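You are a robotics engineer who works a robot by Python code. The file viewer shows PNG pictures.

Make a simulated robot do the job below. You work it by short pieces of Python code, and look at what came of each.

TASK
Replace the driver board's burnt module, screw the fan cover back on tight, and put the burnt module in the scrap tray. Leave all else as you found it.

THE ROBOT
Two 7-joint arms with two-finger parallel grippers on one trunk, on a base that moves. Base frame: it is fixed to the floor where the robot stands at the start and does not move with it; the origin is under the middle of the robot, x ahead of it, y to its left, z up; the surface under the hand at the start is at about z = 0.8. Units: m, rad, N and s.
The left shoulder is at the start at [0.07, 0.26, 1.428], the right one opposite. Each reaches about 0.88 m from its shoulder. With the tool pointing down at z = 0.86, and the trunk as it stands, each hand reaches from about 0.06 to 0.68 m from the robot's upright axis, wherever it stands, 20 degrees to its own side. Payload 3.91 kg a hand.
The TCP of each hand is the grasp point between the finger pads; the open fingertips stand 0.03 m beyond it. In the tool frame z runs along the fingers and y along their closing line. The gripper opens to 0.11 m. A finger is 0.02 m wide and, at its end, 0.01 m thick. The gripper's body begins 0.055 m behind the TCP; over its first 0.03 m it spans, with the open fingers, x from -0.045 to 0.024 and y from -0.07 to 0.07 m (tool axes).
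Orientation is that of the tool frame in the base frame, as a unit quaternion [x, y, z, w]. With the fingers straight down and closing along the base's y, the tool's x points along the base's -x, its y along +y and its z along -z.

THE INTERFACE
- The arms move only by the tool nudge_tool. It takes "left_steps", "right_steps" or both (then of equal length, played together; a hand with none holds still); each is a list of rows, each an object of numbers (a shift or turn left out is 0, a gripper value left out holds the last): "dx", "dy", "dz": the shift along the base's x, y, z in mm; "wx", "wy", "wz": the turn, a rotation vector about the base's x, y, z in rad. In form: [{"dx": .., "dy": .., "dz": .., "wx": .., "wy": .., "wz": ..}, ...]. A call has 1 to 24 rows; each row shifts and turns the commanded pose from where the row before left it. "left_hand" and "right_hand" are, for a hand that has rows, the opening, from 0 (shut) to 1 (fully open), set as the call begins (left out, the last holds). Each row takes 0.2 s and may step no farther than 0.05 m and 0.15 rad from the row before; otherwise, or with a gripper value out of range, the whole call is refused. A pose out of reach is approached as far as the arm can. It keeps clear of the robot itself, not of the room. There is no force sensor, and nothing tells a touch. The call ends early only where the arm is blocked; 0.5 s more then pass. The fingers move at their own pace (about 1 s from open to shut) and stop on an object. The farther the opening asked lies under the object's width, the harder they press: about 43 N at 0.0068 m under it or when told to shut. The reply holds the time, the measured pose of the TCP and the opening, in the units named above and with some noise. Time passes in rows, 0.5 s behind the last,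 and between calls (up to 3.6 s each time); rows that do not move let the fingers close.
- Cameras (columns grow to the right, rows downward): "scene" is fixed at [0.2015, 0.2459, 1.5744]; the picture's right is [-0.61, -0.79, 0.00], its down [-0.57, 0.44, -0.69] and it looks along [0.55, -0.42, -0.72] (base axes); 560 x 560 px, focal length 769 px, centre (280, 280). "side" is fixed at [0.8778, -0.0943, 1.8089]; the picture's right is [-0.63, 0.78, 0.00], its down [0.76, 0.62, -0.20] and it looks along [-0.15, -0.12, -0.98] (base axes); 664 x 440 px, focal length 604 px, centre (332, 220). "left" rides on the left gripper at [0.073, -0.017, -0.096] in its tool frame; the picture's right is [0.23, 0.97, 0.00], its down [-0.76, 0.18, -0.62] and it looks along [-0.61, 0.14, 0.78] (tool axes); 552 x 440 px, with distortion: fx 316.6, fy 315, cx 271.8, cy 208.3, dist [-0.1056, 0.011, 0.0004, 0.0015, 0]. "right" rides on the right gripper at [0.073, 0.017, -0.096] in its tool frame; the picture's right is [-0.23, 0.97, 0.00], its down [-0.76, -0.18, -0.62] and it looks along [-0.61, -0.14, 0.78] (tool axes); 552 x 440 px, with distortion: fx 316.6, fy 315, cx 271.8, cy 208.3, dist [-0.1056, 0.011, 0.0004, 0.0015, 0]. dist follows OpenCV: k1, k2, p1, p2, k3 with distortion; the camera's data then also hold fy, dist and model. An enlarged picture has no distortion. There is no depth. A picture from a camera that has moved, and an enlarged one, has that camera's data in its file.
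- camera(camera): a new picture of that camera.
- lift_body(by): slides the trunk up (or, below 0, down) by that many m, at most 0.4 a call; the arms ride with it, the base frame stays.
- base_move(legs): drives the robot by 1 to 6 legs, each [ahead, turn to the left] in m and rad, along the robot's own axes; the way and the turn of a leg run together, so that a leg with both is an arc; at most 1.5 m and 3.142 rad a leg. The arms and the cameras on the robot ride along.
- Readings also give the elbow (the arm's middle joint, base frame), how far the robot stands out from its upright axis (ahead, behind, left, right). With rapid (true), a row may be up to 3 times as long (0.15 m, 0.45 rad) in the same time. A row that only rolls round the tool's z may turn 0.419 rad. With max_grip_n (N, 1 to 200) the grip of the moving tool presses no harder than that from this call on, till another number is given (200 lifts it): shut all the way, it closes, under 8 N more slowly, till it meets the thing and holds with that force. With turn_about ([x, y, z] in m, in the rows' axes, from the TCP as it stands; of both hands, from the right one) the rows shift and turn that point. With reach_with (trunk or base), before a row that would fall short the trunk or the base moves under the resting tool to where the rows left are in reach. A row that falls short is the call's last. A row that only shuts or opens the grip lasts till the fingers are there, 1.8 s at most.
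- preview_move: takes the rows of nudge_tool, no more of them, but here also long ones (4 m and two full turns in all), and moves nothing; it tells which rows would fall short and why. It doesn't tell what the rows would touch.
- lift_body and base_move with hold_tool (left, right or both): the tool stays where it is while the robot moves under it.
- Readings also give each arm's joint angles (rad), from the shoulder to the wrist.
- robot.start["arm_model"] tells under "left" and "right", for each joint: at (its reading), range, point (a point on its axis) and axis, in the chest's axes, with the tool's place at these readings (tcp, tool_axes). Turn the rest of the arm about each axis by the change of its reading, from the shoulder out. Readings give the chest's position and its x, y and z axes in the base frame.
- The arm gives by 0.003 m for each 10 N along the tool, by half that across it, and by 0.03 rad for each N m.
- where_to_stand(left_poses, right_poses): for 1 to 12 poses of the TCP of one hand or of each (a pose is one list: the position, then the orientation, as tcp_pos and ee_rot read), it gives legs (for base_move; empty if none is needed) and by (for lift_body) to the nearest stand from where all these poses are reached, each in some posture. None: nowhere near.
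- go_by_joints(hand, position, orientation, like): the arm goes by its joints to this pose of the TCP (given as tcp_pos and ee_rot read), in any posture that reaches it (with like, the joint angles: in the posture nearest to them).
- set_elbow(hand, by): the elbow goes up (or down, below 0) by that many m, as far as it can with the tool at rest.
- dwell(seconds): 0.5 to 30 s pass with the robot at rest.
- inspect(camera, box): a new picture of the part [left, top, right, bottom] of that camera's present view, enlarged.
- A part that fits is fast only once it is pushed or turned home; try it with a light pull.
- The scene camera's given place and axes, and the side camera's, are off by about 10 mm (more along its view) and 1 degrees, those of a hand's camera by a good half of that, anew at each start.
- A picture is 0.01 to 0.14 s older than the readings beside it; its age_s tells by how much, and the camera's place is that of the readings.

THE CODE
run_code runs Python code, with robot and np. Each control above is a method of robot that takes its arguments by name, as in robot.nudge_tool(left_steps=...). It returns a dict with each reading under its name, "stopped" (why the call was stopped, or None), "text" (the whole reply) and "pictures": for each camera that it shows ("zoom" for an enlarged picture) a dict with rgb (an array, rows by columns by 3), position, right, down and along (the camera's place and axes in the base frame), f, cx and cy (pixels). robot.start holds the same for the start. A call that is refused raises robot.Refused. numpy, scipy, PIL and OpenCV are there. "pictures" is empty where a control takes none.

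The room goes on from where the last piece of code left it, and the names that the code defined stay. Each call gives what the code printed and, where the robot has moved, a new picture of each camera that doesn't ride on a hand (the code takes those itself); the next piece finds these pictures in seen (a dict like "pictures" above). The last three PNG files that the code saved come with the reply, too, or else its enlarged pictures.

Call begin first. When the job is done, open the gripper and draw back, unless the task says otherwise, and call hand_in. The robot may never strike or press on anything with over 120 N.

Request:
begin()

```text
The code runs in /workdir/runs/start0.
clock: 0.0
left_tcp_pos: [0.5973, 0.2069, 1.0159]
left_ee_rot: [0.0, 1.0, 0.0, 0.0]
left_width: 0.11
left_joint angles: [0.59, -0.129, 0.155, 1.328, -0.541, -1.951, 0.449]
left_elbow: [0.3045, 0.215, 1.131]
right_tcp_pos: [0.5527, -0.2983, 1.0396]
right_ee_rot: [-0.001, 1.0, 0.0, 0.001]
right_width: 0.11
right_joint angles: [1.435, 0.614, -1.78, 1.477, -1.274, -0.084, 2.431]
right_elbow: [0.3909, -0.4563, 1.3794]
trunk travel left (down, up): [-0.938, 0.002]
robot x, y, heading: [-0.0012, -0.0022, 0.001]
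stands out: [0.649, 0.284, 0.324, 0.531]
chest position: [-0.0003, 0.0007, 1.4272]
chest axes: [[1.0, 0.0, -0.0002], [0.0, 1.0, 0.0001], [0.0002, -0.0001, 1.0]]
at 0 s; pictures: scene, side
```

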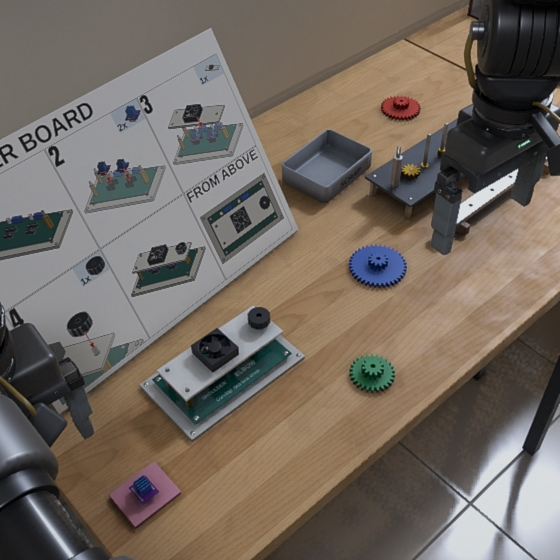

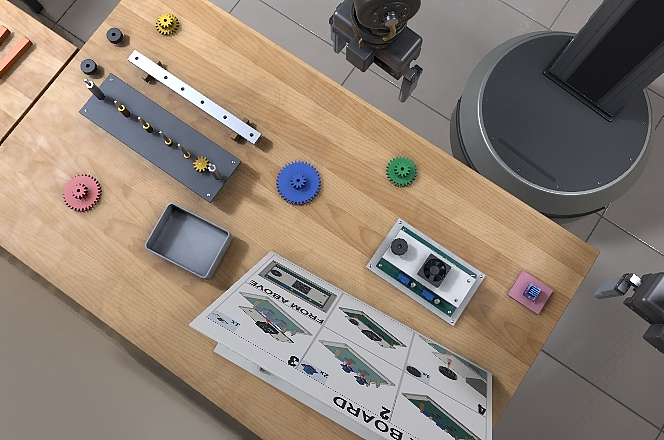

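```python
import numpy as np
from PIL import Image
print(robot.start.keys())
print(robot.start['arm_model'])
def save(p,name):
    Image.fromarray(p['rgb']).save(name)
r=robot.inspect(camera='scene',box=[0,20,300,320]); save(r['pictures']['zoom'],'a.png')
r=robot.inspect(camera='scene',box=[0,200,240,440]); save(r['pictures']['zoom'],'b.png')
r=robot.inspect(camera='scene',box=[130,280,310,450]); save(r['pictures']['zoom'],'c.png')
print(r['text'])
```

```text
dict_keys(['stopped', 'text', 'clock', 'left_tcp_pos', 'left_ee_rot', 'left_width', 'left_joint angles', 'left_elbow', 'right_tcp_pos', 'right_ee_rot', 'right_width', 'right_joint angles', 'right_elbow', 'trunk travel left (down, up)', 'robot x, y, heading', 'stands out', 'chest position', 'chest axes', 'pictures', 'arm_model'])
{'left': {'at': [0.58905, -0.12846, 0.15568, 1.32837, -0.5407, -1.95163, 0.4489], 'range': [[-1.15192, 2.96706], [-0.40143, 2.56563], [-2.56563, 2.56563], [0.03491, 2.51327], [-1.46608, 1.46608], [-2.00713, 2.00713], [-3.00197, 3.00197]], 'point': [[0.0697, 0.1879, 0.0001], [0.0697, 0.2603, 0.0001], [0.1323, 0.2457, -0.0935], [0.3041, 0.2166, -0.2954], [0.5327, 0.2391, -0.2502], [0.5975, 0.2079, -0.2213], [0.5976, 0.2079, -0.2763]], 'axis': [[0.0, -1.0, 0.0001], [0.8314, 0.0001, 0.5557], [-0.5512, 0.1281, 0.8245], [0.0586, -0.9798, 0.1914], [-0.3352, 0.1613, 0.9282], [-0.4338, -0.901, -0.0001], [-0.0003, 0.0, 1.0]], 'slides': [False, False, False, False, False, False, False], 'tcp': [0.5976, 0.2079, -0.4113], 'tool_axes': [[-1.0, -0.0001, -0.0003], [-0.0001, 1.0, 0.0], [0.0003, 0.0, -1.0]]}, 'right': {'at': [1.43501, 0.61488, -1.78058, 1.4762, -1.27339, -0.08343, 2.43159], 'range': [[-1.15192, 2.96706], [-0.40143, 2.56563], [-2.56563, 2.56563], [0.03491, 2.51327], [-1.46608, 1.46608], [-2.00713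, 2.00713], [-3.00197, 3.00197]], 'point': [[0.0697, -0.1877, 0.0001], [0.0697, -0.26, 0.0001], [0.1616, -0.3255, -0.0124], [0.3924, -0.4535, -0.0504], [0.5563, -0.3018, -0.1207], [0.5514, -0.2975, -0.1979], [0.5514, -0.2975, -0.2529]], 'axis': [[0.0, -1.0, 0.0001], [-0.1351, -0.0001, -0.9908], [0.8093, -0.5769, -0.1103], [0.2512, 0.1701, 0.9529], [0.7556, -0.6498, -0.0831], [0.6521, 0.7582, 0.0003], [0.0004, 0.0001, -1.0]], 'slides': [False, False, False, False, False, False, False], 'tcp': [0.5515, -0.2975, -0.3879], 'tool_axes': [[-1.0, 0.0003, -0.0004], [0.0003, 1.0, 0.0001], [0.0004, 0.0001, -1.0]]}}
3.11 times; it has an f, cx and cy of its own
at 0 s; pictures: a.png, b.png, c.png
```

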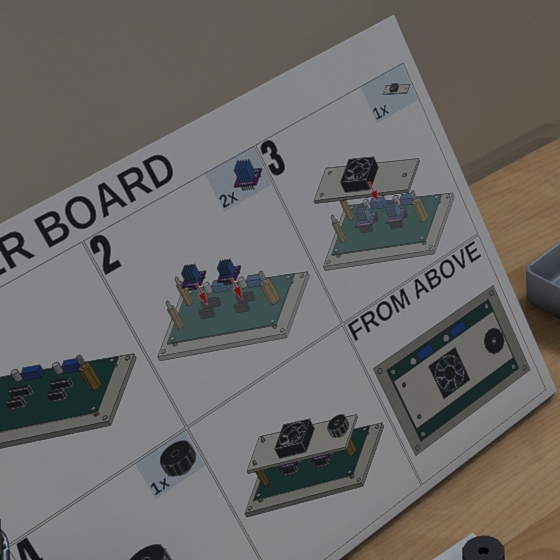

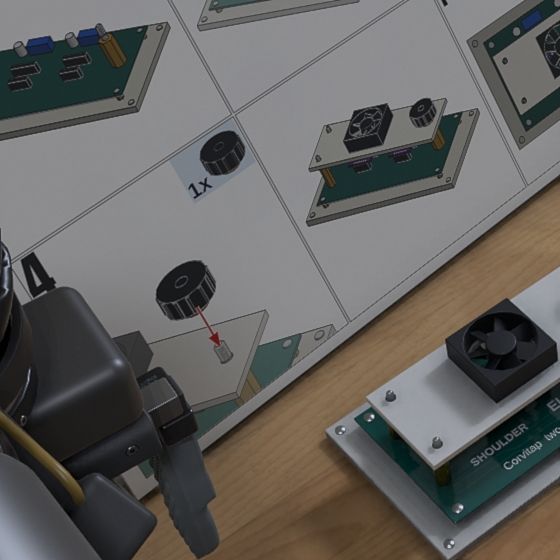

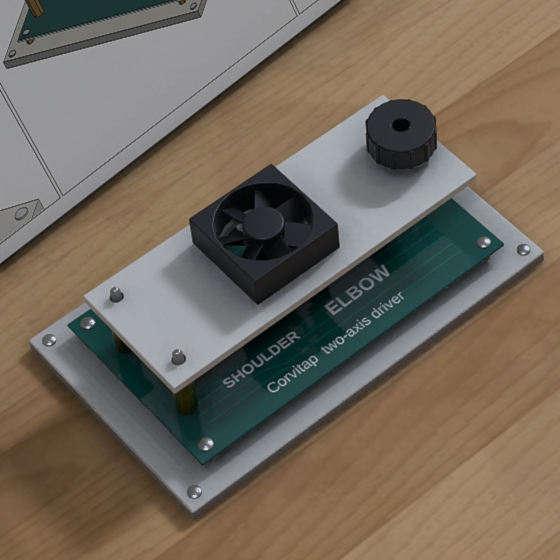

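```python
r=robot.inspect(camera='side',box=[350,200,570,346]); save(r['pictures']['zoom'],'a.png')
r=robot.inspect(camera='side',box=[180,230,500,440]); save(r['pictures']['zoom'],'b.png')
r=robot.inspect(camera='scene',box=[100,450,193,543]); save(r['pictures']['zoom'],'c.png')
for k,v in robot.start['pictures'].items():
    print(k,{a:b for a,b in v.items() if a!='rgb'})
```

```text
scene {'position': array([0.2015, 0.2459, 1.5744]), 'right': array([-0.6101, -0.7924,  0.    ]), 'down': array([-0.5702,  0.439 , -0.6943]), 'along': array([ 0.5501, -0.4236, -0.7197]), 'f': 769.3, 'cx': 280.0, 'cy': 280.0, 'age_s': 0.122}
right {'position': array([ 0.4802, -0.2809,  1.135 ]), 'right': array([ 0.2283,  0.9736, -0.    ]), 'down': array([ 0.7611, -0.1784,  0.6237]), 'along': array([ 0.6073, -0.1424, -0.7817]), 'f': 316.6, 'cx': 271.8, 'cy': 208.3, 'fy': 315.0, 'dist': array([-0.1056,  0.011 ,  0.0004,  0.0015,  0.    ]), 'model': 'radial', 'age_s': 0.1}
left {'position': array([0.5266, 0.1905, 1.111 ]), 'right': array([-2.282e-01,  9.736e-01,  8.000e-04]), 'down': array([0.7612, 0.1779, 0.6237]), 'along': array([ 0.6071,  0.1429, -0.7817]), 'f': 316.6, 'cx': 271.8, 'cy': 208.3, 'fy': 315.0, 'dist': array([-0.1056,  0.011 ,  0.0004,  0.0015,  0.    ]), 'model': 'radial', 'age_s': 0.135}
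side {'position': array([ 0.8778, -0.0943,  1.8089]), 'right': array([-0.6306,  0.7761,  0.    ]), 'down': array([ 0.7611,  0.6184, -0.1954]), 'along': array([-0.1516, -0.1232, -0.9807]), 'f': 604.4, 'cx': 332.0, 'cy': 220.0, 'age_s': 0.122}
at 0 s; pictures: a.png, b.png, c.png
```

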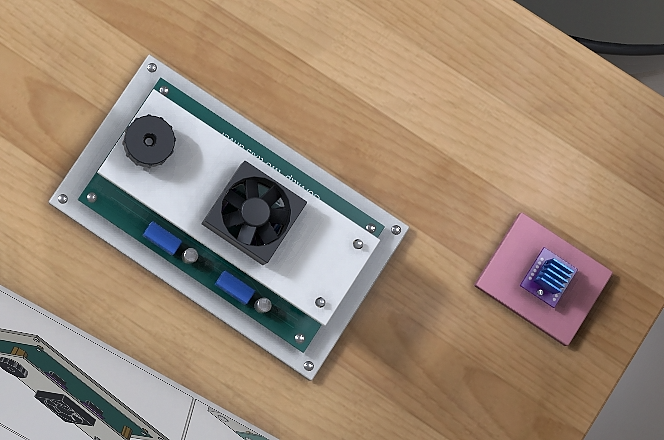

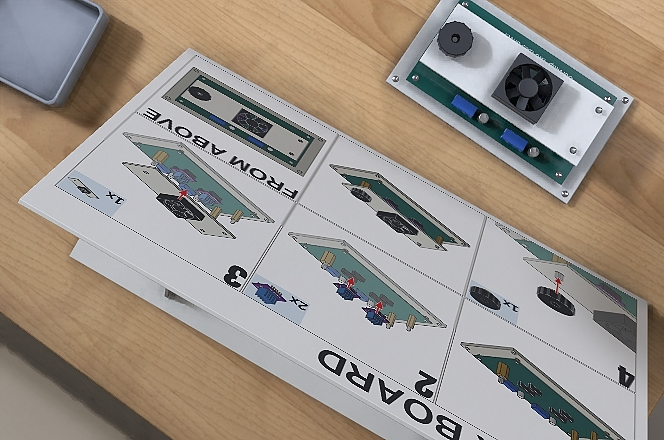

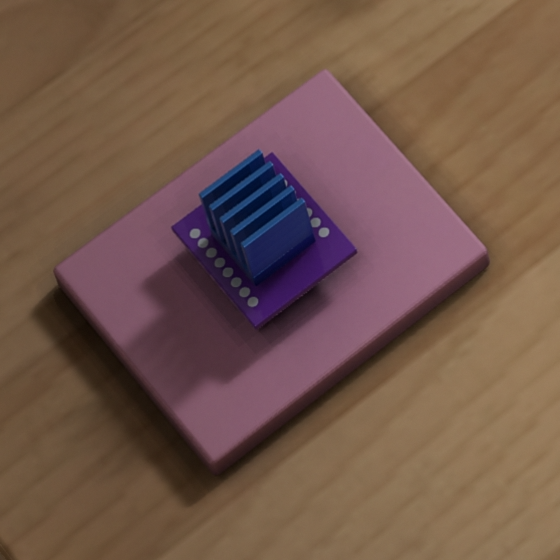

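```python
r=robot.camera(camera='left'); p=r['pictures']['left']; save(p,'a.png'); print({a:b for a,b in p.items() if a!='rgb'})
r=robot.camera(camera='right'); p=r['pictures']['right']; save(p,'b.png'); print({a:b for a,b in p.items() if a!='rgb'})
r=robot.inspect(camera='scene',box=[270,115,390,235]); save(r['pictures']['zoom'],'c.png')
```

```text
{'position': array([0.5266, 0.1905, 1.111 ]), 'right': array([-2.282e-01,  9.736e-01,  8.000e-04]), 'down': array([0.7612, 0.1779, 0.6237]), 'along': array([ 0.6071,  0.1429, -0.7817]), 'f': 316.6, 'cx': 271.8, 'cy': 208.3, 'fy': 315.0, 'dist': array([-0.1056,  0.011 ,  0.0004,  0.0015,  0.    ]), 'model': 'radial', 'age_s': 0.135}
{'position': array([ 0.4802, -0.2809,  1.135 ]), 'right': array([ 0.2283,  0.9736, -0.    ]), 'down': array([ 0.7611, -0.1784,  0.6237]), 'along': array([ 0.6073, -0.1424, -0.7817]), 'f': 316.6, 'cx': 271.8, 'cy': 208.3, 'fy': 315.0, 'dist': array([-0.1056,  0.011 ,  0.0004,  0.0015,  0.    ]), 'model': 'radial', 'age_s': 0.1}
at 0 s; pictures: a.png, b.png, c.png
```

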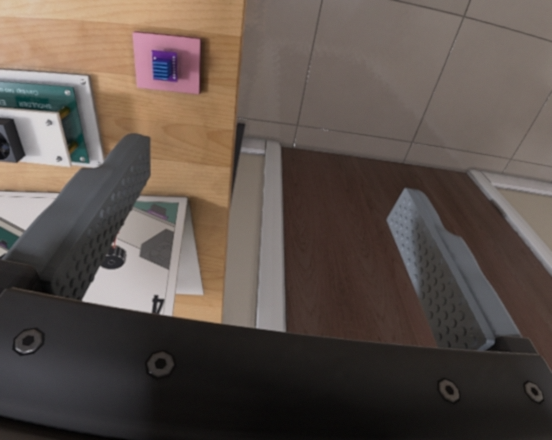

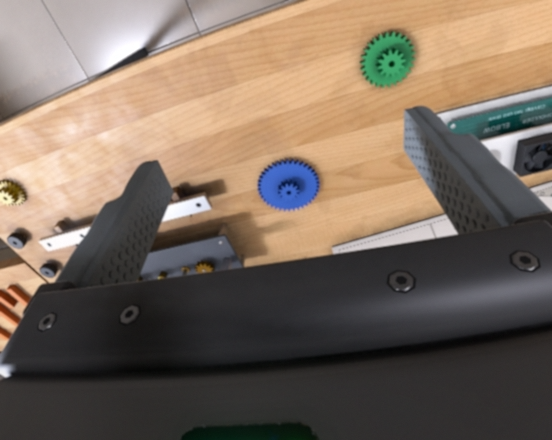

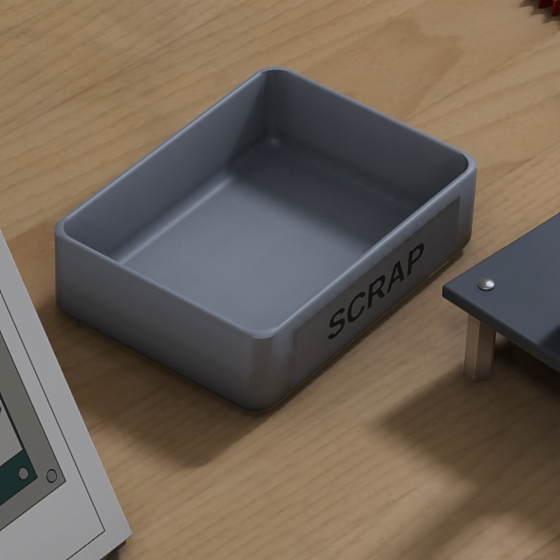

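```python
import cv2
from scipy.spatial.transform import Rotation as Rot
np.set_printoptions(precision=4,suppress=True,linewidth=150)
def ray(p,u,v):
    if 'dist' in p:
        K=np.array([[p['f'],0,p['cx']],[0,p['fy'],p['cy']],[0,0,1]])
        x,y=cv2.undistortPointsIter(np.array([[[u,v]]],float),K,np.array(p['dist'],float),None,None,(3,50,1e-9))[0,0] if hasattr(cv2,'undistortPointsIter') else cv2.undistortPoints(np.array([[[u,v]]],float),K,np.array(p['dist'],float))[0,0]
    else:
        x=(u-p['cx'])/p['f']; y=(v-p['cy'])/p.get('fy',p['f'])
    d=x*np.array(p['right'])+y*np.array(p['down'])+np.array(p['along'])
    return np.array(p['position']),d/np.linalg.norm(d)
def onz(p,u,v,z):
    o,d=ray(p,u,v); return o+d*(z-o[2])/d[2]
def tri(*obs):
    A=np.zeros((3,3));b=np.zeros(3);rs=[]
    for p,u,v in obs:
        o,d=ray(p,u,v);M=np.eye(3)-np.outer(d,d);A+=M;b+=M@o;rs.append((o,M))
    x=np.linalg.solve(A,b)
    return x,[round(float(np.linalg.norm(M@(x-o))),4) for o,M in rs]
def proj(p,X):
    d=np.array(X)-p['position'];z=d@p['along'];x=d@p['right']/z;y=d@p['down']/z
    if 'dist' in p:
        k1,k2,p1,p2,k3=p['dist'];r2=x*x+y*y;s=1+k1*r2+k2*r2*r2+k3*r2**3
        x,y=x*s+2*p1*x*y+p2*(r2+2*x*x),y*s+p1*(r2+2*y*y)+2*p2*x*y
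    return np.array([p['cx']+p['f']*x,p['cy']+p.get('fy',p['f'])*y])
S=robot.start['pictures']['scene'];D=robot.start['pictures']['side']
def cS(u,v): return (S,130+u*180/560,280-5+v*180/560)
def cD(u,v): return (D,350+u*220/664,200+v*220/664)
pts={'nut':((401,124),(149,140)),'fan':((265,222),(255,213)),'pinNear':((178,353),(359,243)),'pinFar':((116,291),(321,301)),
'baseNL':((192,514),(409,229)),'baseFL':((30,342),(313,380)),'baseNR':((545,254),(150,54))}
for k,(a,b) in pts.items(): print(k,tri(cS(*a),cD(*b)))
print('spare',tri((S,143,485),(D,534,291)))
print('tray',tri((S,327,160),(D,187,241)))
print('green',tri((S,374,367),(D,402,170)))
print('blue',tri((S,378,259),(D,299,182)))
print('sheet top corner',tri((S,211,29),(D,189,326)))
print('sheet low corner',tri((S,297,231),(D,272,251)))
for n,(u,v) in {'tablecorner':(599,251),'edge':(300,72),'edge2':(493,430)}.items(): print(n,onz(D,u,v,0.8))
```

```text
nut (array([ 0.7004, -0.1046,  0.8825]), [0.0014, 0.0014])
fan (array([ 0.6955, -0.0387,  0.8775]), [0.0006, 0.0006])
pinNear (array([0.6723, 0.0144, 0.8654]), [0.0008, 0.0008])
pinFar (array([0.7089, 0.0173, 0.8666]), [0.0012, 0.0012])
baseNL (array([0.6389, 0.0354, 0.8204]), [0.0, 0.0])
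baseFL (array([0.7375, 0.0436, 0.8258]), [0.001, 0.001])
baseNR (array([ 0.6509, -0.1355,  0.8274]), [0.0031, 0.0031])
spare (array([0.614 , 0.1095, 0.8366]), [0.0016, 0.0016])
tray (array([ 0.8999, -0.3741,  0.8665]), [0.0056, 0.0056])
green (array([ 0.5843, -0.1844,  0.8355]), [0.0057, 0.0057])
blue (array([ 0.71  , -0.3034,  0.8476]), [0.0071, 0.0071])
sheet top corner (array([ 0.9695, -0.2345,  1.0957]), [0.0009, 0.0009])
sheet low corner (array([ 0.8272, -0.2623,  0.8381]), [0.0032, 0.0032])
tablecorner [0.4795 0.1617 0.8   ]
edge [ 0.5484 -0.4358  0.8   ]
edge2 [0.8248 0.1928 0.8   ]
at 0 s; pictures: none, as the robot has not moved
```

```python
r=robot.base_move(legs=[[0.16,0.0]],hold_tool='both'); print(r['text'])
r=robot.lift_body(by=-0.08,hold_tool='both'); print(r['text'])
```

```text
clock: 0.6
left_tcp_pos: [0.5972, 0.2067, 1.0154]
left_ee_rot: [0.0, 1.0, 0.0, 0.0]
left_width: 0.11
left_joint angles: [0.585, -0.129, 0.157, 1.335, -0.541, -1.955, 0.449]
left_elbow: [0.3049, 0.2149, 1.1326]
right_tcp_pos: [0.5517, -0.2994, 1.0378]
right_ee_rot: [-0.001, 1.0, 0.0, 0.001]
right_width: 0.11
right_joint angles: [1.435, 0.618, -1.78, 1.482, -1.274, -0.086, 2.435]
right_elbow: [0.3918, -0.4536, 1.3784]
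trunk travel left (down, up): [-0.938, 0.002]
robot x, y, heading: [-0.0009, 0.0006, 0.003]
stands out: [0.648, 0.284, 0.324, 0.532]
chest position: [0.0019, 0.0003, 1.4272]
chest axes: [[1.0, 0.0, -0.0005], [0.0, 1.0, 0.0002], [0.0005, -0.0002, 1.0]]
cut short: leg 1
clock: 1.1
left_tcp_pos: [0.5969, 0.2067, 1.0155]
left_ee_rot: [0.0, 1.0, 0.0, 0.0]
left_width: 0.11
left_joint angles: [0.585, -0.129, 0.155, 1.333, -0.541, -1.955, 0.449]
left_elbow: [0.3049, 0.2149, 1.1326]
left hand out of reach, approached as far as the arm can: row 1
right_tcp_pos: [0.5514, -0.2993, 1.038]
right_ee_rot: [-0.001, 1.0, 0.0, 0.001]
right_width: 0.11
right_joint angles: [1.433, 0.618, -1.78, 1.482, -1.274, -0.086, 2.435]
right_elbow: [0.3918, -0.4536, 1.3784]
trunk travel left (down, up): [-0.937, 0.003]
robot x, y, heading: [-0.0009, 0.0006, 0.003]
stands out: [0.648, 0.284, 0.324, 0.532]
chest position: [0.0015, 0.0004, 1.4272]
chest axes: [[1.0, 0.0, -0.0002], [0.0, 1.0, 0.0001], [0.0002, -0.0001, 1.0]]
at 1 s; pictures: scene, side
```

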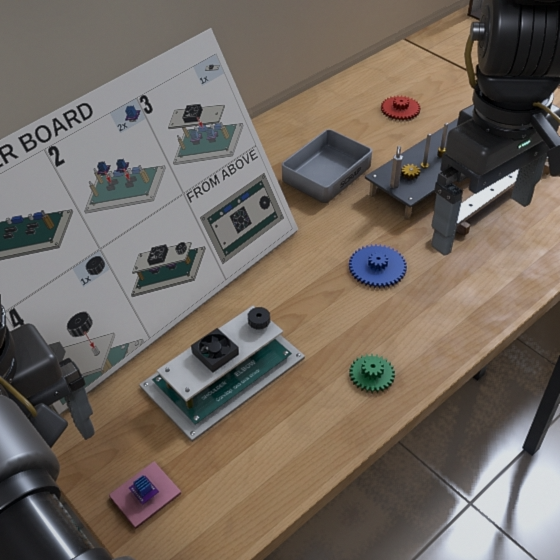

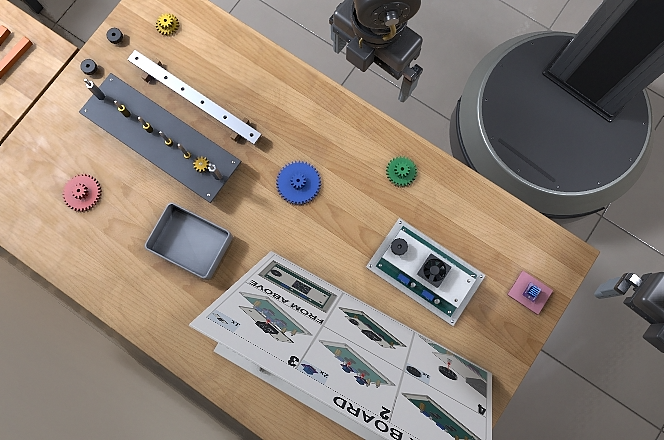

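```python
from scipy.optimize import least_squares
AM=robot.start['arm_model']
def fk(h,q,chest,Rc=np.eye(3),all=False):
    m=AM[h];R=np.eye(3);t=np.zeros(3);P=[]
    for i in range(7):
        a=np.array(m['axis'][i]);a=a/np.linalg.norm(a);p=np.array(m['point'][i])
        P.append(chest+Rc@(R@p+t))
        Ri=Rot.from_rotvec(a*(q[i]-m['at'][i])).as_matrix()
        t=R@(p-Ri@p)+t;R=R@Ri
    pos=chest+Rc@(R@np.array(m['tcp'])+t);Ro=Rc@R@np.array(m['tool_axes']).T
    return (pos,Ro,P) if all else (pos,Ro)
R0=np.diag([-1.,1,-1])
def Rdown(yaw=0,pitch=0,roll=0):
    return Rot.from_euler('z',yaw).as_matrix()@Rot.from_euler('y',pitch).as_matrix()@Rot.from_euler('x',roll).as_matrix()@R0
def ik(h,pos,R,chest,q0,w=0.003,Rc=np.eye(3)):
    rg=np.array(AM[h]['range']);q0=np.clip(q0,rg[:,0]+0.02,rg[:,1]-0.02)
    def f(q):
        p,Ro=fk(h,q,chest,Rc)
        return np.r_[(p-pos),0.3*Rot.from_matrix(Ro@R.T).as_rotvec(),w*(q-q0)]
    s=least_squares(f,q0,bounds=(rg[:,0]+0.01,rg[:,1]-0.01))
    return s.x,np.linalg.norm(s.fun[:6]),np.min(np.minimum(s.x-rg[:,0],rg[:,1]-s.x)[:6])
print(fk('left',r['left_joint angles'],np.array(r['chest position'])))
print(fk('right',r['right_joint angles'],np.array(r['chest position'])))
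rng=np.random.default_rng(0)
for h,pos in (('right',[0.70,-0.10,0.875]),('left',[0.695,-0.04,0.87])):
  for ch in ([0.17,0,1.427],[0.17,0,1.33]):
    print(h,ch);out=[]
    rg=np.array(AM[h]['range'])
    for k in range(14):
        q,e,mg=ik(h,np.array(pos),R0,np.array(ch),rng.uniform(rg[:,0],rg[:,1])*0.7,w=0.0005)
        if e<1e-3: out.append((mg,q))
    for mg,q in sorted(out,key=lambda a:-a[0])[:6]: print(round(mg,2),q.round(2),fk(h,q,np.array(ch),all=True)[2][3].round(2))
```

```text
(array([0.5974, 0.2084, 1.0151]), array([[-1.    ,  0.0001, -0.0021],
       [ 0.0001,  1.    ,  0.0018],
       [ 0.0021,  0.0018, -1.    ]]))
(array([ 0.5513, -0.2977,  1.0386]), array([[-1.    ,  0.0013, -0.0007],
       [ 0.0013,  1.    , -0.0005],
       [ 0.0007, -0.0005, -1.    ]]))
right [0.17, 0, 1.427]
0.4 [ 1.13  0.09 -1.85  0.98 -1.07 -0.2   2.47] [ 0.58 -0.26  1.26]
0.3 [ 0.43 -0.1  -0.23  1.12 -0.61 -1.56  0.85] [ 0.42 -0.22  1.1 ]
0.28 [ 0.39 -0.12 -0.28  1.18 -0.15 -1.58  0.46] [ 0.41 -0.21  1.09]
0.26 [ 0.38 -0.14 -0.34  1.18  0.17 -1.58  0.19] [ 0.41 -0.2   1.09]
0.25 [ 0.39 -0.15 -0.36  1.16  0.37 -1.58  0.02] [ 0.41 -0.19  1.09]
0.17 [ 0.72  0.04 -0.68  0.86 -1.29 -1.1   1.79] [ 0.51 -0.26  1.16]
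right [0.17, 0, 1.33]
0.28 [ 1.33  0.17 -1.87  1.31 -1.19 -0.14  2.72] [ 0.6  -0.29  1.23]
0.12 [ 0.4  -0.17 -0.21  1.46 -0.22 -1.89  0.47] [ 0.41 -0.19  1.  ]
0.11 [ 0.4  -0.17 -0.2   1.46 -0.25 -1.89  0.49] [ 0.41 -0.19  1.  ]
0.1 [ 0.4  -0.21 -0.09  1.44 -0.51 -1.9   0.65] [ 0.41 -0.18  1.  ]
0.1 [ 0.45 -0.07 -0.52  1.44  0.51 -1.9   0.02] [ 0.43 -0.22  1.  ]
0.01 [ 1.13  0.18 -1.44  1.22 -1.46 -0.42  2.55] [ 0.58 -0.3   1.17]
left [0.17, 0, 1.427]
0.13 [ 0.62 -0.27 -0.53  0.72 -0.53 -1.36  1.1 ] [0.47 0.14 1.15]
0.12 [ 0.87 -0.28 -0.92  0.39 -0.97 -0.92  1.7 ] [0.52 0.13 1.21]
0.12 [ 0.58 -0.29 -0.51  0.77 -0.36 -1.4   0.93] [0.46 0.14 1.14]
0.1 [ 0.56 -0.3  -0.5   0.79 -0.24 -1.41  0.81] [0.45 0.14 1.14]
0.1 [ 0.56 -0.3  -0.5   0.8  -0.21 -1.41  0.79] [0.45 0.13 1.14]
0.1 [ 0.55 -0.3  -0.5   0.8  -0.18 -1.42  0.75] [0.45 0.13 1.14]
left [0.17, 0, 1.33]
0.17 [ 1.33 -0.23 -1.99  0.93 -1.14  0.03  2.79] [0.59 0.15 1.23]
0.14 [ 1.2  -0.21 -1.64  0.82 -1.33 -0.27  2.57] [0.58 0.15 1.2 ]
0.09 [ 0.52 -0.31 -0.61  1.15  0.37 -1.76  0.3 ] [0.44 0.13 1.04]
0.09 [ 0.51 -0.31 -0.47  1.17 -0.11 -1.76  0.67] [0.44 0.13 1.03]
0.09 [ 0.51 -0.31 -0.45  1.17 -0.16 -1.76  0.71] [0.44 0.13 1.03]
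0.08 [ 0.55 -0.32 -0.67  1.11  0.63 -1.76  0.1 ] [0.44 0.12 1.04]
at 1 s; pictures: none, as the robot has not moved
```

```python
last={}
def upd(r,show=True):
    global last
    last={**last,**r}
    if show:
        ex=[l for l in r['text'].split('\n') if not l.startswith(('left_','right_','chest','trunk','stands','robot x','clock'))]
        print('t',r.get('clock'),'stopped',r['stopped'],ex)
    return r
def st(h):
    R=Rot.from_quat(last[h+'_ee_rot']).as_matrix();e=Rot.from_matrix(R@R0.T).as_euler('ZYX')
    print(h,np.array(last[h+'_tcp_pos']),'ypr',e,'w',last[h+'_width'],'q',last[h+'_joint angles'])
upd(robot.go_by_joints(hand='left',position=[0.47,0.32,1.08],orientation=[0,1,0,0],like=[1.435,0.614,-1.78,1.7,-1.2,-0.084,2.43]));st('left')
upd(robot.nudge_tool(right_steps=[{'dx':-20,'dy':-5,'dz':10}]*4));st('right')
print(last['text'])
```

```text
t 5.1 stopped None []
left [0.4701 0.3195 1.0784] ypr [0.    0.002 0.   ] w 0.11 q [1.583, 0.794, -1.923, 1.913, -1.243, -0.103, 2.672]
t 6.4 stopped None ["right joints allow a turn about the tool's z of: [0.349, -5.76]"]
right [ 0.4724 -0.318   1.0806] ypr [ 0.002 -0.002 -0.   ] w 0.11 q [1.559, 0.792, -1.881, 1.904, -1.269, -0.112, 2.669]
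clock: 6.4
left_tcp_pos: [0.47, 0.3197, 1.0814]
left_ee_rot: [0.0, 1.0, 0.0, 0.0]
left_width: 0.11
left_joint angles: [1.585, 0.792, -1.923, 1.913, -1.244, -0.101, 2.672]
left_elbow: [0.3564, 0.5081, 1.4255]
right_tcp_pos: [0.4724, -0.318, 1.0806]
right_ee_rot: [-0.001, 1.0, 0.0, 0.001]
right_width: 0.11
right_joint angles: [1.559, 0.792, -1.881, 1.904, -1.269, -0.112, 2.669]
right_elbow: [0.3581, -0.5093, 1.4211]
right joints allow a turn about the tool's z of: [0.349, -5.76]
trunk travel left (down, up): [-0.941, -0.001]
robot x, y, heading: [-0.0009, 0.0006, 0.003]
stands out: [0.535, 0.284, 0.585, 0.584]
chest position: [-0.0, -0.0004, 1.4332]
chest axes: [[1.0, 0.0, 0.0004], [0.0, 1.0, 0.0003], [-0.0004, -0.0003, 1.0]]
at 6 s; pictures: scene, side
```

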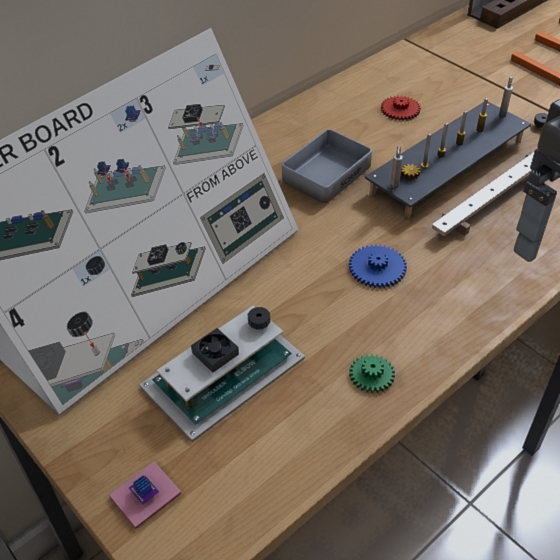

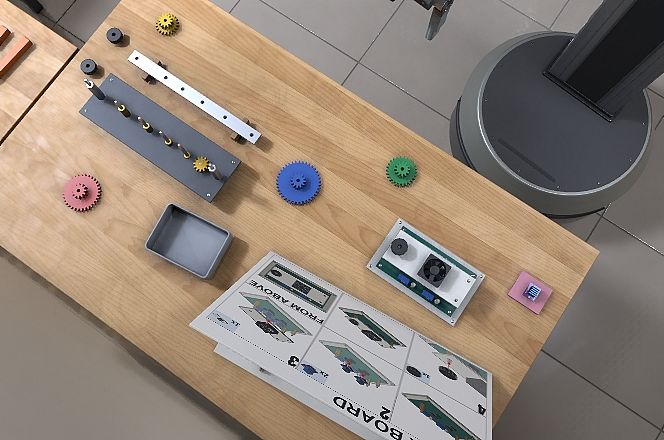

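```python
S0=seen['scene'];D0=seen['side']
upd(robot.base_move(legs=[[0,-0.3],[0.2,0],[0,0.3]]));print(last['text'])
```

```text
t 10.5 stopped None []
clock: 10.5
left_tcp_pos: [0.666, 0.2641, 1.0814]
left_ee_rot: [-0.004, 1.0, -0.001, 0.0]
left_width: 0.11
left_joint angles: [1.585, 0.794, -1.92, 1.915, -1.246, -0.103, 2.672]
left_elbow: [0.5529, 0.4532, 1.4265]
right_tcp_pos: [0.6731, -0.3741, 1.0813]
right_ee_rot: [-0.003, 1.0, 0.0, 0.0]
right_width: 0.11
right_joint angles: [1.557, 0.792, -1.878, 1.902, -1.272, -0.112, 2.667]
right_elbow: [0.5595, -0.5671, 1.4155]
trunk travel left (down, up): [-0.943, -0.003]
robot x, y, heading: [0.2005, -0.0579, 0.004]
stands out: [0.535, 0.284, 0.587, 0.583]
chest position: [0.1989, -0.0592, 1.4328]
chest axes: [[1.0, 0.0074, 0.0004], [-0.0074, 1.0, -0.0008], [-0.0005, 0.0008, 1.0]]
at 11 s; pictures: scene, side
```

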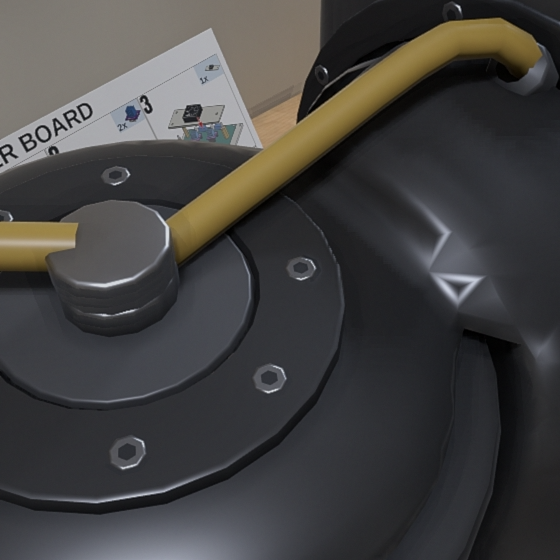

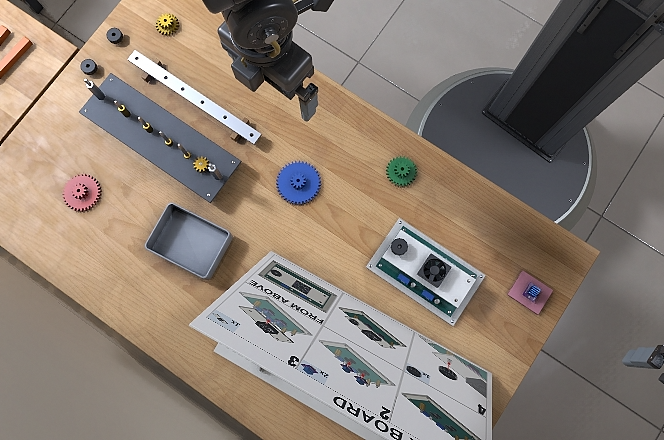

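```python
upd(robot.lift_body(by=-0.06))
cmd={}
def meas(h): return np.array(last[h+'_tcp_pos']),Rot.from_quat(last[h+'_ee_rot']).as_matrix()
def sync(h): cmd[h]=meas(h)
sync('left');sync('right')
def rows_to(h,pos=None,R=None,step=0.03,astep=0.12,n=None):
    p0,Rc=cmd[h]
    pos=p0 if pos is None else np.array(pos,float);R=Rc if R is None else R
    d=pos-p0;w=Rot.from_matrix(R@Rc.T).as_rotvec()
    if n is None: n=max(1,int(np.ceil(np.linalg.norm(d)/step-1e-6)),int(np.ceil(np.linalg.norm(w)/astep-1e-6)))
    row=dict(zip(['dx','dy','dz','wx','wy','wz'],[float(x) for x in np.r_[d*1000/n,w/n]]))
    return [row]*n,(pos,R)
def goto(h,pos=None,R=None,step=0.03,astep=0.12,hand=None,n=None,hold=0,show=True,**kw):
    rows,tgt=rows_to(h,pos,R,step,astep,n);rows=rows+[{'dx':0}]*hold
    while rows:
        a={h+'_steps':rows[:24],**kw};rows=rows[24:]
        if hand is not None: a[h+'_hand']=hand
        r=upd(robot.nudge_tool(**a),False)
        bad=r['stopped'] or any(s in r['text'] for s in ('out of reach','short','blocked'))
        if bad:
            print('!!',r['text']);sync(h);raise RuntimeError('move fell short')
    cmd[h]=tgt
    if show:
        p,Rm=meas(h);print(h,'t',r['clock'],'at',p,'err mm',((p-tgt[0])*1000).round(1),'rot err',Rot.from_matrix(Rm@tgt[1].T).as_rotvec().round(3),'w',last[h+'_width'],'q',last[h+'_joint angles'])
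    return r
def rel(h,d,**kw): return goto(h,cmd[h][0]+np.array(d,float),**kw)
def grip(h,w,hold=1,**kw): return goto(h,hand=float(np.clip(w/0.11,0,1)),hold=hold,**kw)
P={}
def shot(h,name=None,fn=None):
    r=robot.camera(camera=h);p=r['pictures'][h]
    if h in('left','right'): p['tcp']=meas(h);p['cmd']=cmd[h]
    if name:P[name]=p
    if fn: save(p,fn)
    return p
def zoom(h,box,name=None,fn=None):
    r=robot.inspect(camera=h,box=[int(round(b)) for b in box]);p=r['pictures']['zoom']
    if h in('left','right'): p['tcp']=meas(h);p['cmd']=cmd[h]
    if name:P[name]=p
    if fn: save(p,fn)
    return p
st('left');st('right')
goto('right',[0.70,-0.10,0.99],Rdown(0.0))
shot('right','r1','a.png')
print({a:b for a,b in P['r1'].items() if a!='rgb'})
```

```text
t 11.9 stopped None []
left [0.6654 0.2641 1.0217] ypr [0.008 0.002 0.   ] w 0.11 q [1.597, 0.794, -1.93, 1.922, -1.244, -0.096, 2.679]
right [ 0.6736 -0.3731  1.0211] ypr [ 0.006 -0.002 -0.   ] w 0.11 q [1.571, 0.792, -1.887, 1.909, -1.269, -0.105, 2.674]
right t 14.5 at [ 0.7007 -0.1029  0.9888] err mm [ 0.7 -2.9 -1.2] rot err [0.    0.    0.006] w 0.11 q [1.452, 0.086, -1.819, 1.482, -1.304, -0.096, 2.969]
{'position': array([ 0.6282, -0.0875,  1.0848]), 'right': array([ 0.2209,  0.9753, -0.    ]), 'down': array([ 0.7633, -0.1728,  0.6225]), 'along': array([ 0.6071, -0.1375, -0.7826]), 'f': 316.6, 'cx': 271.8, 'cy': 208.3, 'fy': 315.0, 'dist': array([-0.1056,  0.011 ,  0.0004,  0.0015,  0.    ]), 'model': 'radial', 'age_s': 0.113, 'tcp': (array([ 0.7007, -0.1029,  0.9888]), array([[-1.   , -0.006,  0.   ],
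       [-0.006,  1.   ,  0.   ],
       [-0.   ,  0.   , -1.   ]])), 'cmd': (array([ 0.7 , -0.1 ,  0.99]), array([[-1.,  0.,  0.],
       [ 0.,  1.,  0.],
       [ 0.,  0., -1.]]))}
at 14 s; pictures: scene, side, a.png
```

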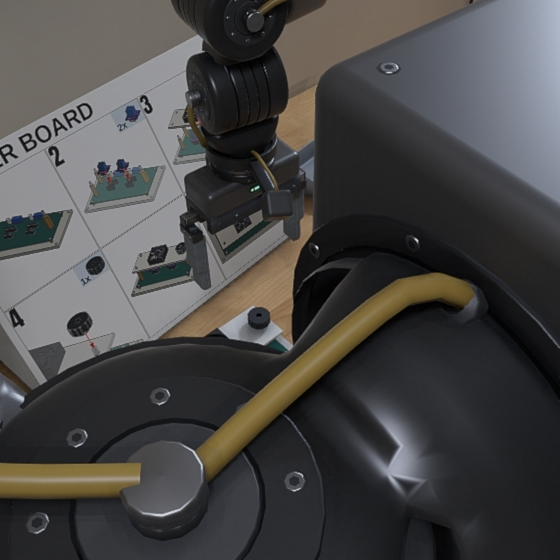

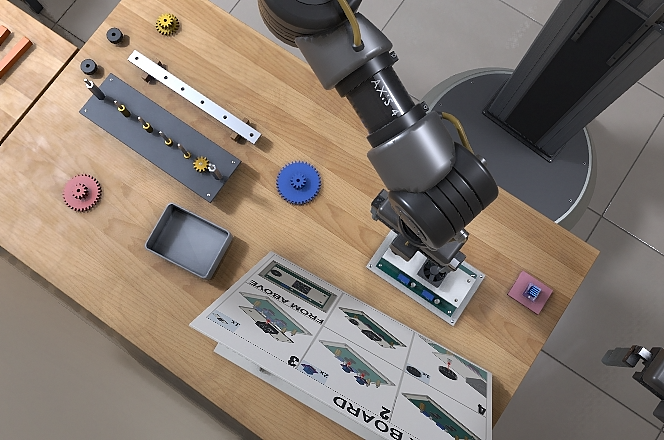

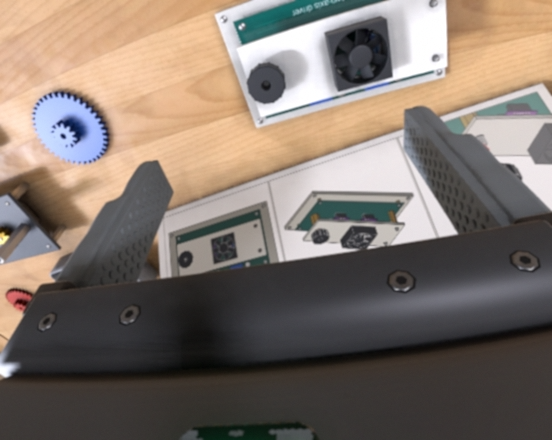

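```python
for i in range(4):
    upd(robot.dwell(seconds=0.5),False);print(last['right_tcp_pos'],last['right_ee_rot'],last['robot x, y, heading'],last['chest position'])
goto('right',[0.72,-0.07,0.95],Rdown(0.25),hold=2)
shot('right','r2','a.png')
zoom('right',[130,0,430,240],'r2z','b.png')
print({a:b for a,b in P['r2z'].items() if a!='rgb'})
```

```text
[0.7031, -0.1016, 0.9901] [-0.003, 1.0, 0.0, 0.0] [0.2005, -0.0578, 0.004] [0.2005, -0.0601, 1.3735]
[0.7031, -0.1016, 0.9901] [-0.003, 1.0, 0.0, 0.0] [0.2005, -0.0578, 0.004] [0.2005, -0.0599, 1.3735]
[0.7031, -0.1016, 0.9901] [-0.003, 1.0, 0.0, 0.0] [0.2005, -0.0578, 0.004] [0.2005, -0.06, 1.3735]
[0.7031, -0.1017, 0.9901] [-0.003, 1.0, 0.0, 0.0] [0.2005, -0.0578, 0.004] [0.2005, -0.0601, 1.3735]
right t 17.8 at [ 0.719  -0.0714  0.9505] err mm [-1.  -1.4  0.5] rot err [-0.002  0.004 -0.003] w 0.11 q [1.405, -0.035, -1.901, 1.243, -1.216, -0.051, 2.627]
{'position': array([ 0.6457, -0.0731,  1.046 ]), 'right': array([-0.0177,  0.9998, -0.0003]), 'down': array([0.7854, 0.0141, 0.6189]), 'along': array([ 0.6188,  0.0108, -0.7855]), 'f': 538.4, 'cx': 261.2, 'cy': 386.5, 'age_s': 0.103, 'tcp': (array([ 0.719 , -0.0714,  0.9505]), array([[-0.9697, -0.2442, -0.0037],
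       [-0.2442,  0.9697, -0.0025],
       [ 0.0042, -0.0015, -1.    ]])), 'cmd': (array([ 0.72, -0.07,  0.95]), array([[-0.9689, -0.2474,  0.    ],
       [-0.2474,  0.9689,  0.    ],
       [ 0.    ,  0.    , -1.    ]]))}
at 18 s; pictures: scene, side, a.png, b.png
```

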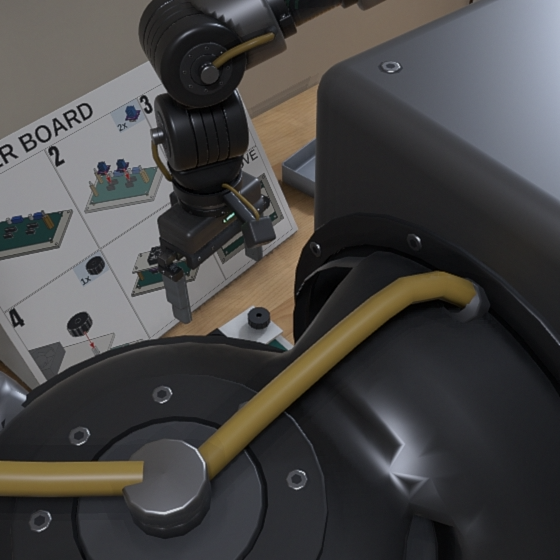

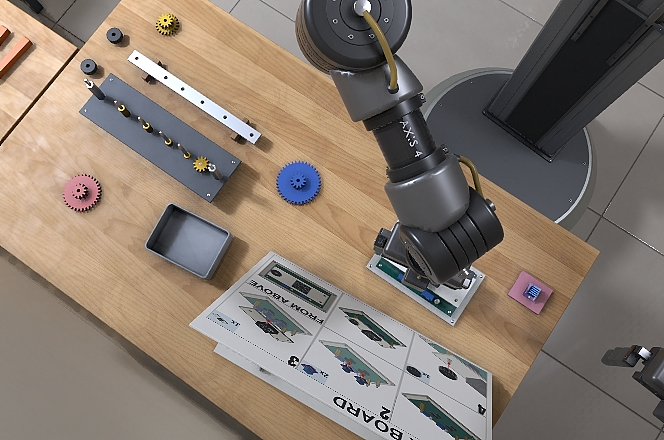

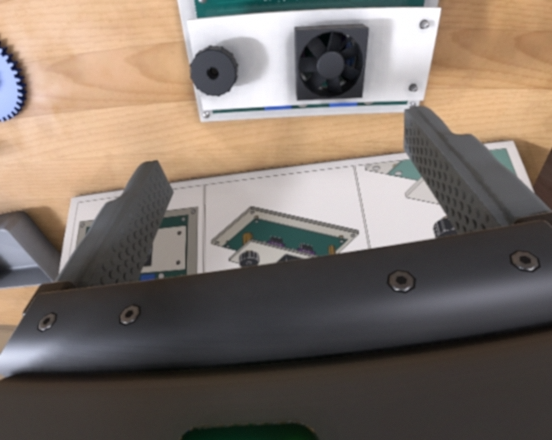

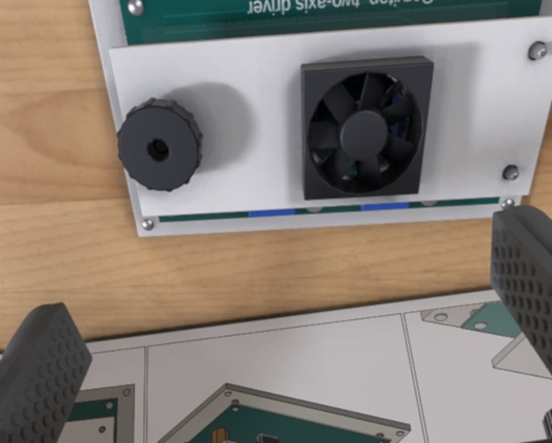

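```python
def settle(s=1.0):
    upd(robot.dwell(seconds=s),False)
views={'right':[],'left':[]}
def view(h,pos,R,box=[120,0,420,240]):
    goto(h,pos,R,show=False);settle(1.5)
    p=zoom(h,box);views[h].append(p);print(len(views[h])-1,meas(h)[0],((meas(h)[0]-cmd[h][0])*1000).round(1),last[h+'_joint angles'])
    return p
def sheet(ps,fn,cols=3,sc=1.0):
    ims=[p['rgb'] if isinstance(p,dict) else p for p in ps];H=max(i.shape[0] for i in ims);W=max(i.shape[1] for i in ims)
    out=np.zeros((H*((len(ims)+cols-1)//cols),W*cols,3),np.uint8)
    for k,i in enumerate(ims): out[(k//cols)*H:(k//cols)*H+i.shape[0],(k%cols)*W:(k%cols)*W+i.shape[1]]=i
    if sc!=1: out=cv2.resize(out,None,fx=sc,fy=sc,interpolation=cv2.INTER_AREA)
    Image.fromarray(out).save(fn)
view('right',[0.68,-0.07,0.95],Rdown(0.25))
view('right',[0.68,-0.08,0.98],Rdown(0.25,-0.0,0.0))
view('right',[0.68,-0.10,0.95],Rdown(0.8))
view('right',[0.69,-0.10,0.95],Rdown(1.4))
view('right',[0.70,-0.10,0.95],Rdown(2.0))
view('right',[0.71,-0.09,0.95],Rdown(2.6))
view('right',[0.71,-0.08,0.95],Rdown(3.1))
view('right',[0.70,-0.10,0.93],Rdown(2.3))
view('right',[0.70,-0.10,0.93],Rdown(1.1))
sheet(views['right'],'a.png')
```

```text
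0 [ 0.6791 -0.0713  0.9488] [-0.9 -1.3 -1.2] [1.401, -0.003, -1.895, 1.435, -1.229, -0.12, 2.768]
1 [ 0.6773 -0.0814  0.9784] [-2.7 -1.4 -1.6] [1.45, 0.037, -1.854, 1.525, -1.279, -0.105, 2.815]
2 [ 0.6784 -0.101   0.9489] [-1.6 -1.  -1.1] [1.447, 0.056, -1.979, 1.525, -1.154, -0.101, 2.251]
3 [ 0.6892 -0.103   0.949 ] [-0.8 -3.  -1. ] [1.51, 0.028, -2.08, 1.51, -1.061, -0.03, 1.665]
4 [ 0.6989 -0.101   0.9499] [-1.1 -1.  -0.1] [1.56, -0.012, -2.19, 1.482, -0.956, 0.042, 1.089]
5 [ 0.7102 -0.0914  0.9515] [ 0.2 -1.4  1.5] [1.6, -0.061, -2.25, 1.438, -0.902, 0.112, 0.504]
6 [ 0.7097 -0.081   0.9501] [-0.3 -1.   0.1] [1.618, -0.079, -2.234, 1.442, -0.915, 0.126, 0.024]
7 [ 0.6986 -0.1028  0.9289] [-1.4 -2.8 -1.1] [1.508, 0.016, -2.107, 1.459, -1.033, -0.007, 0.735]
8 [ 0.7005 -0.1027  0.9295] [ 0.5 -2.7 -0.5] [1.391, 0.066, -1.881, 1.408, -1.227, -0.122, 1.826]
at 46 s; pictures: scene, side, a.png
```

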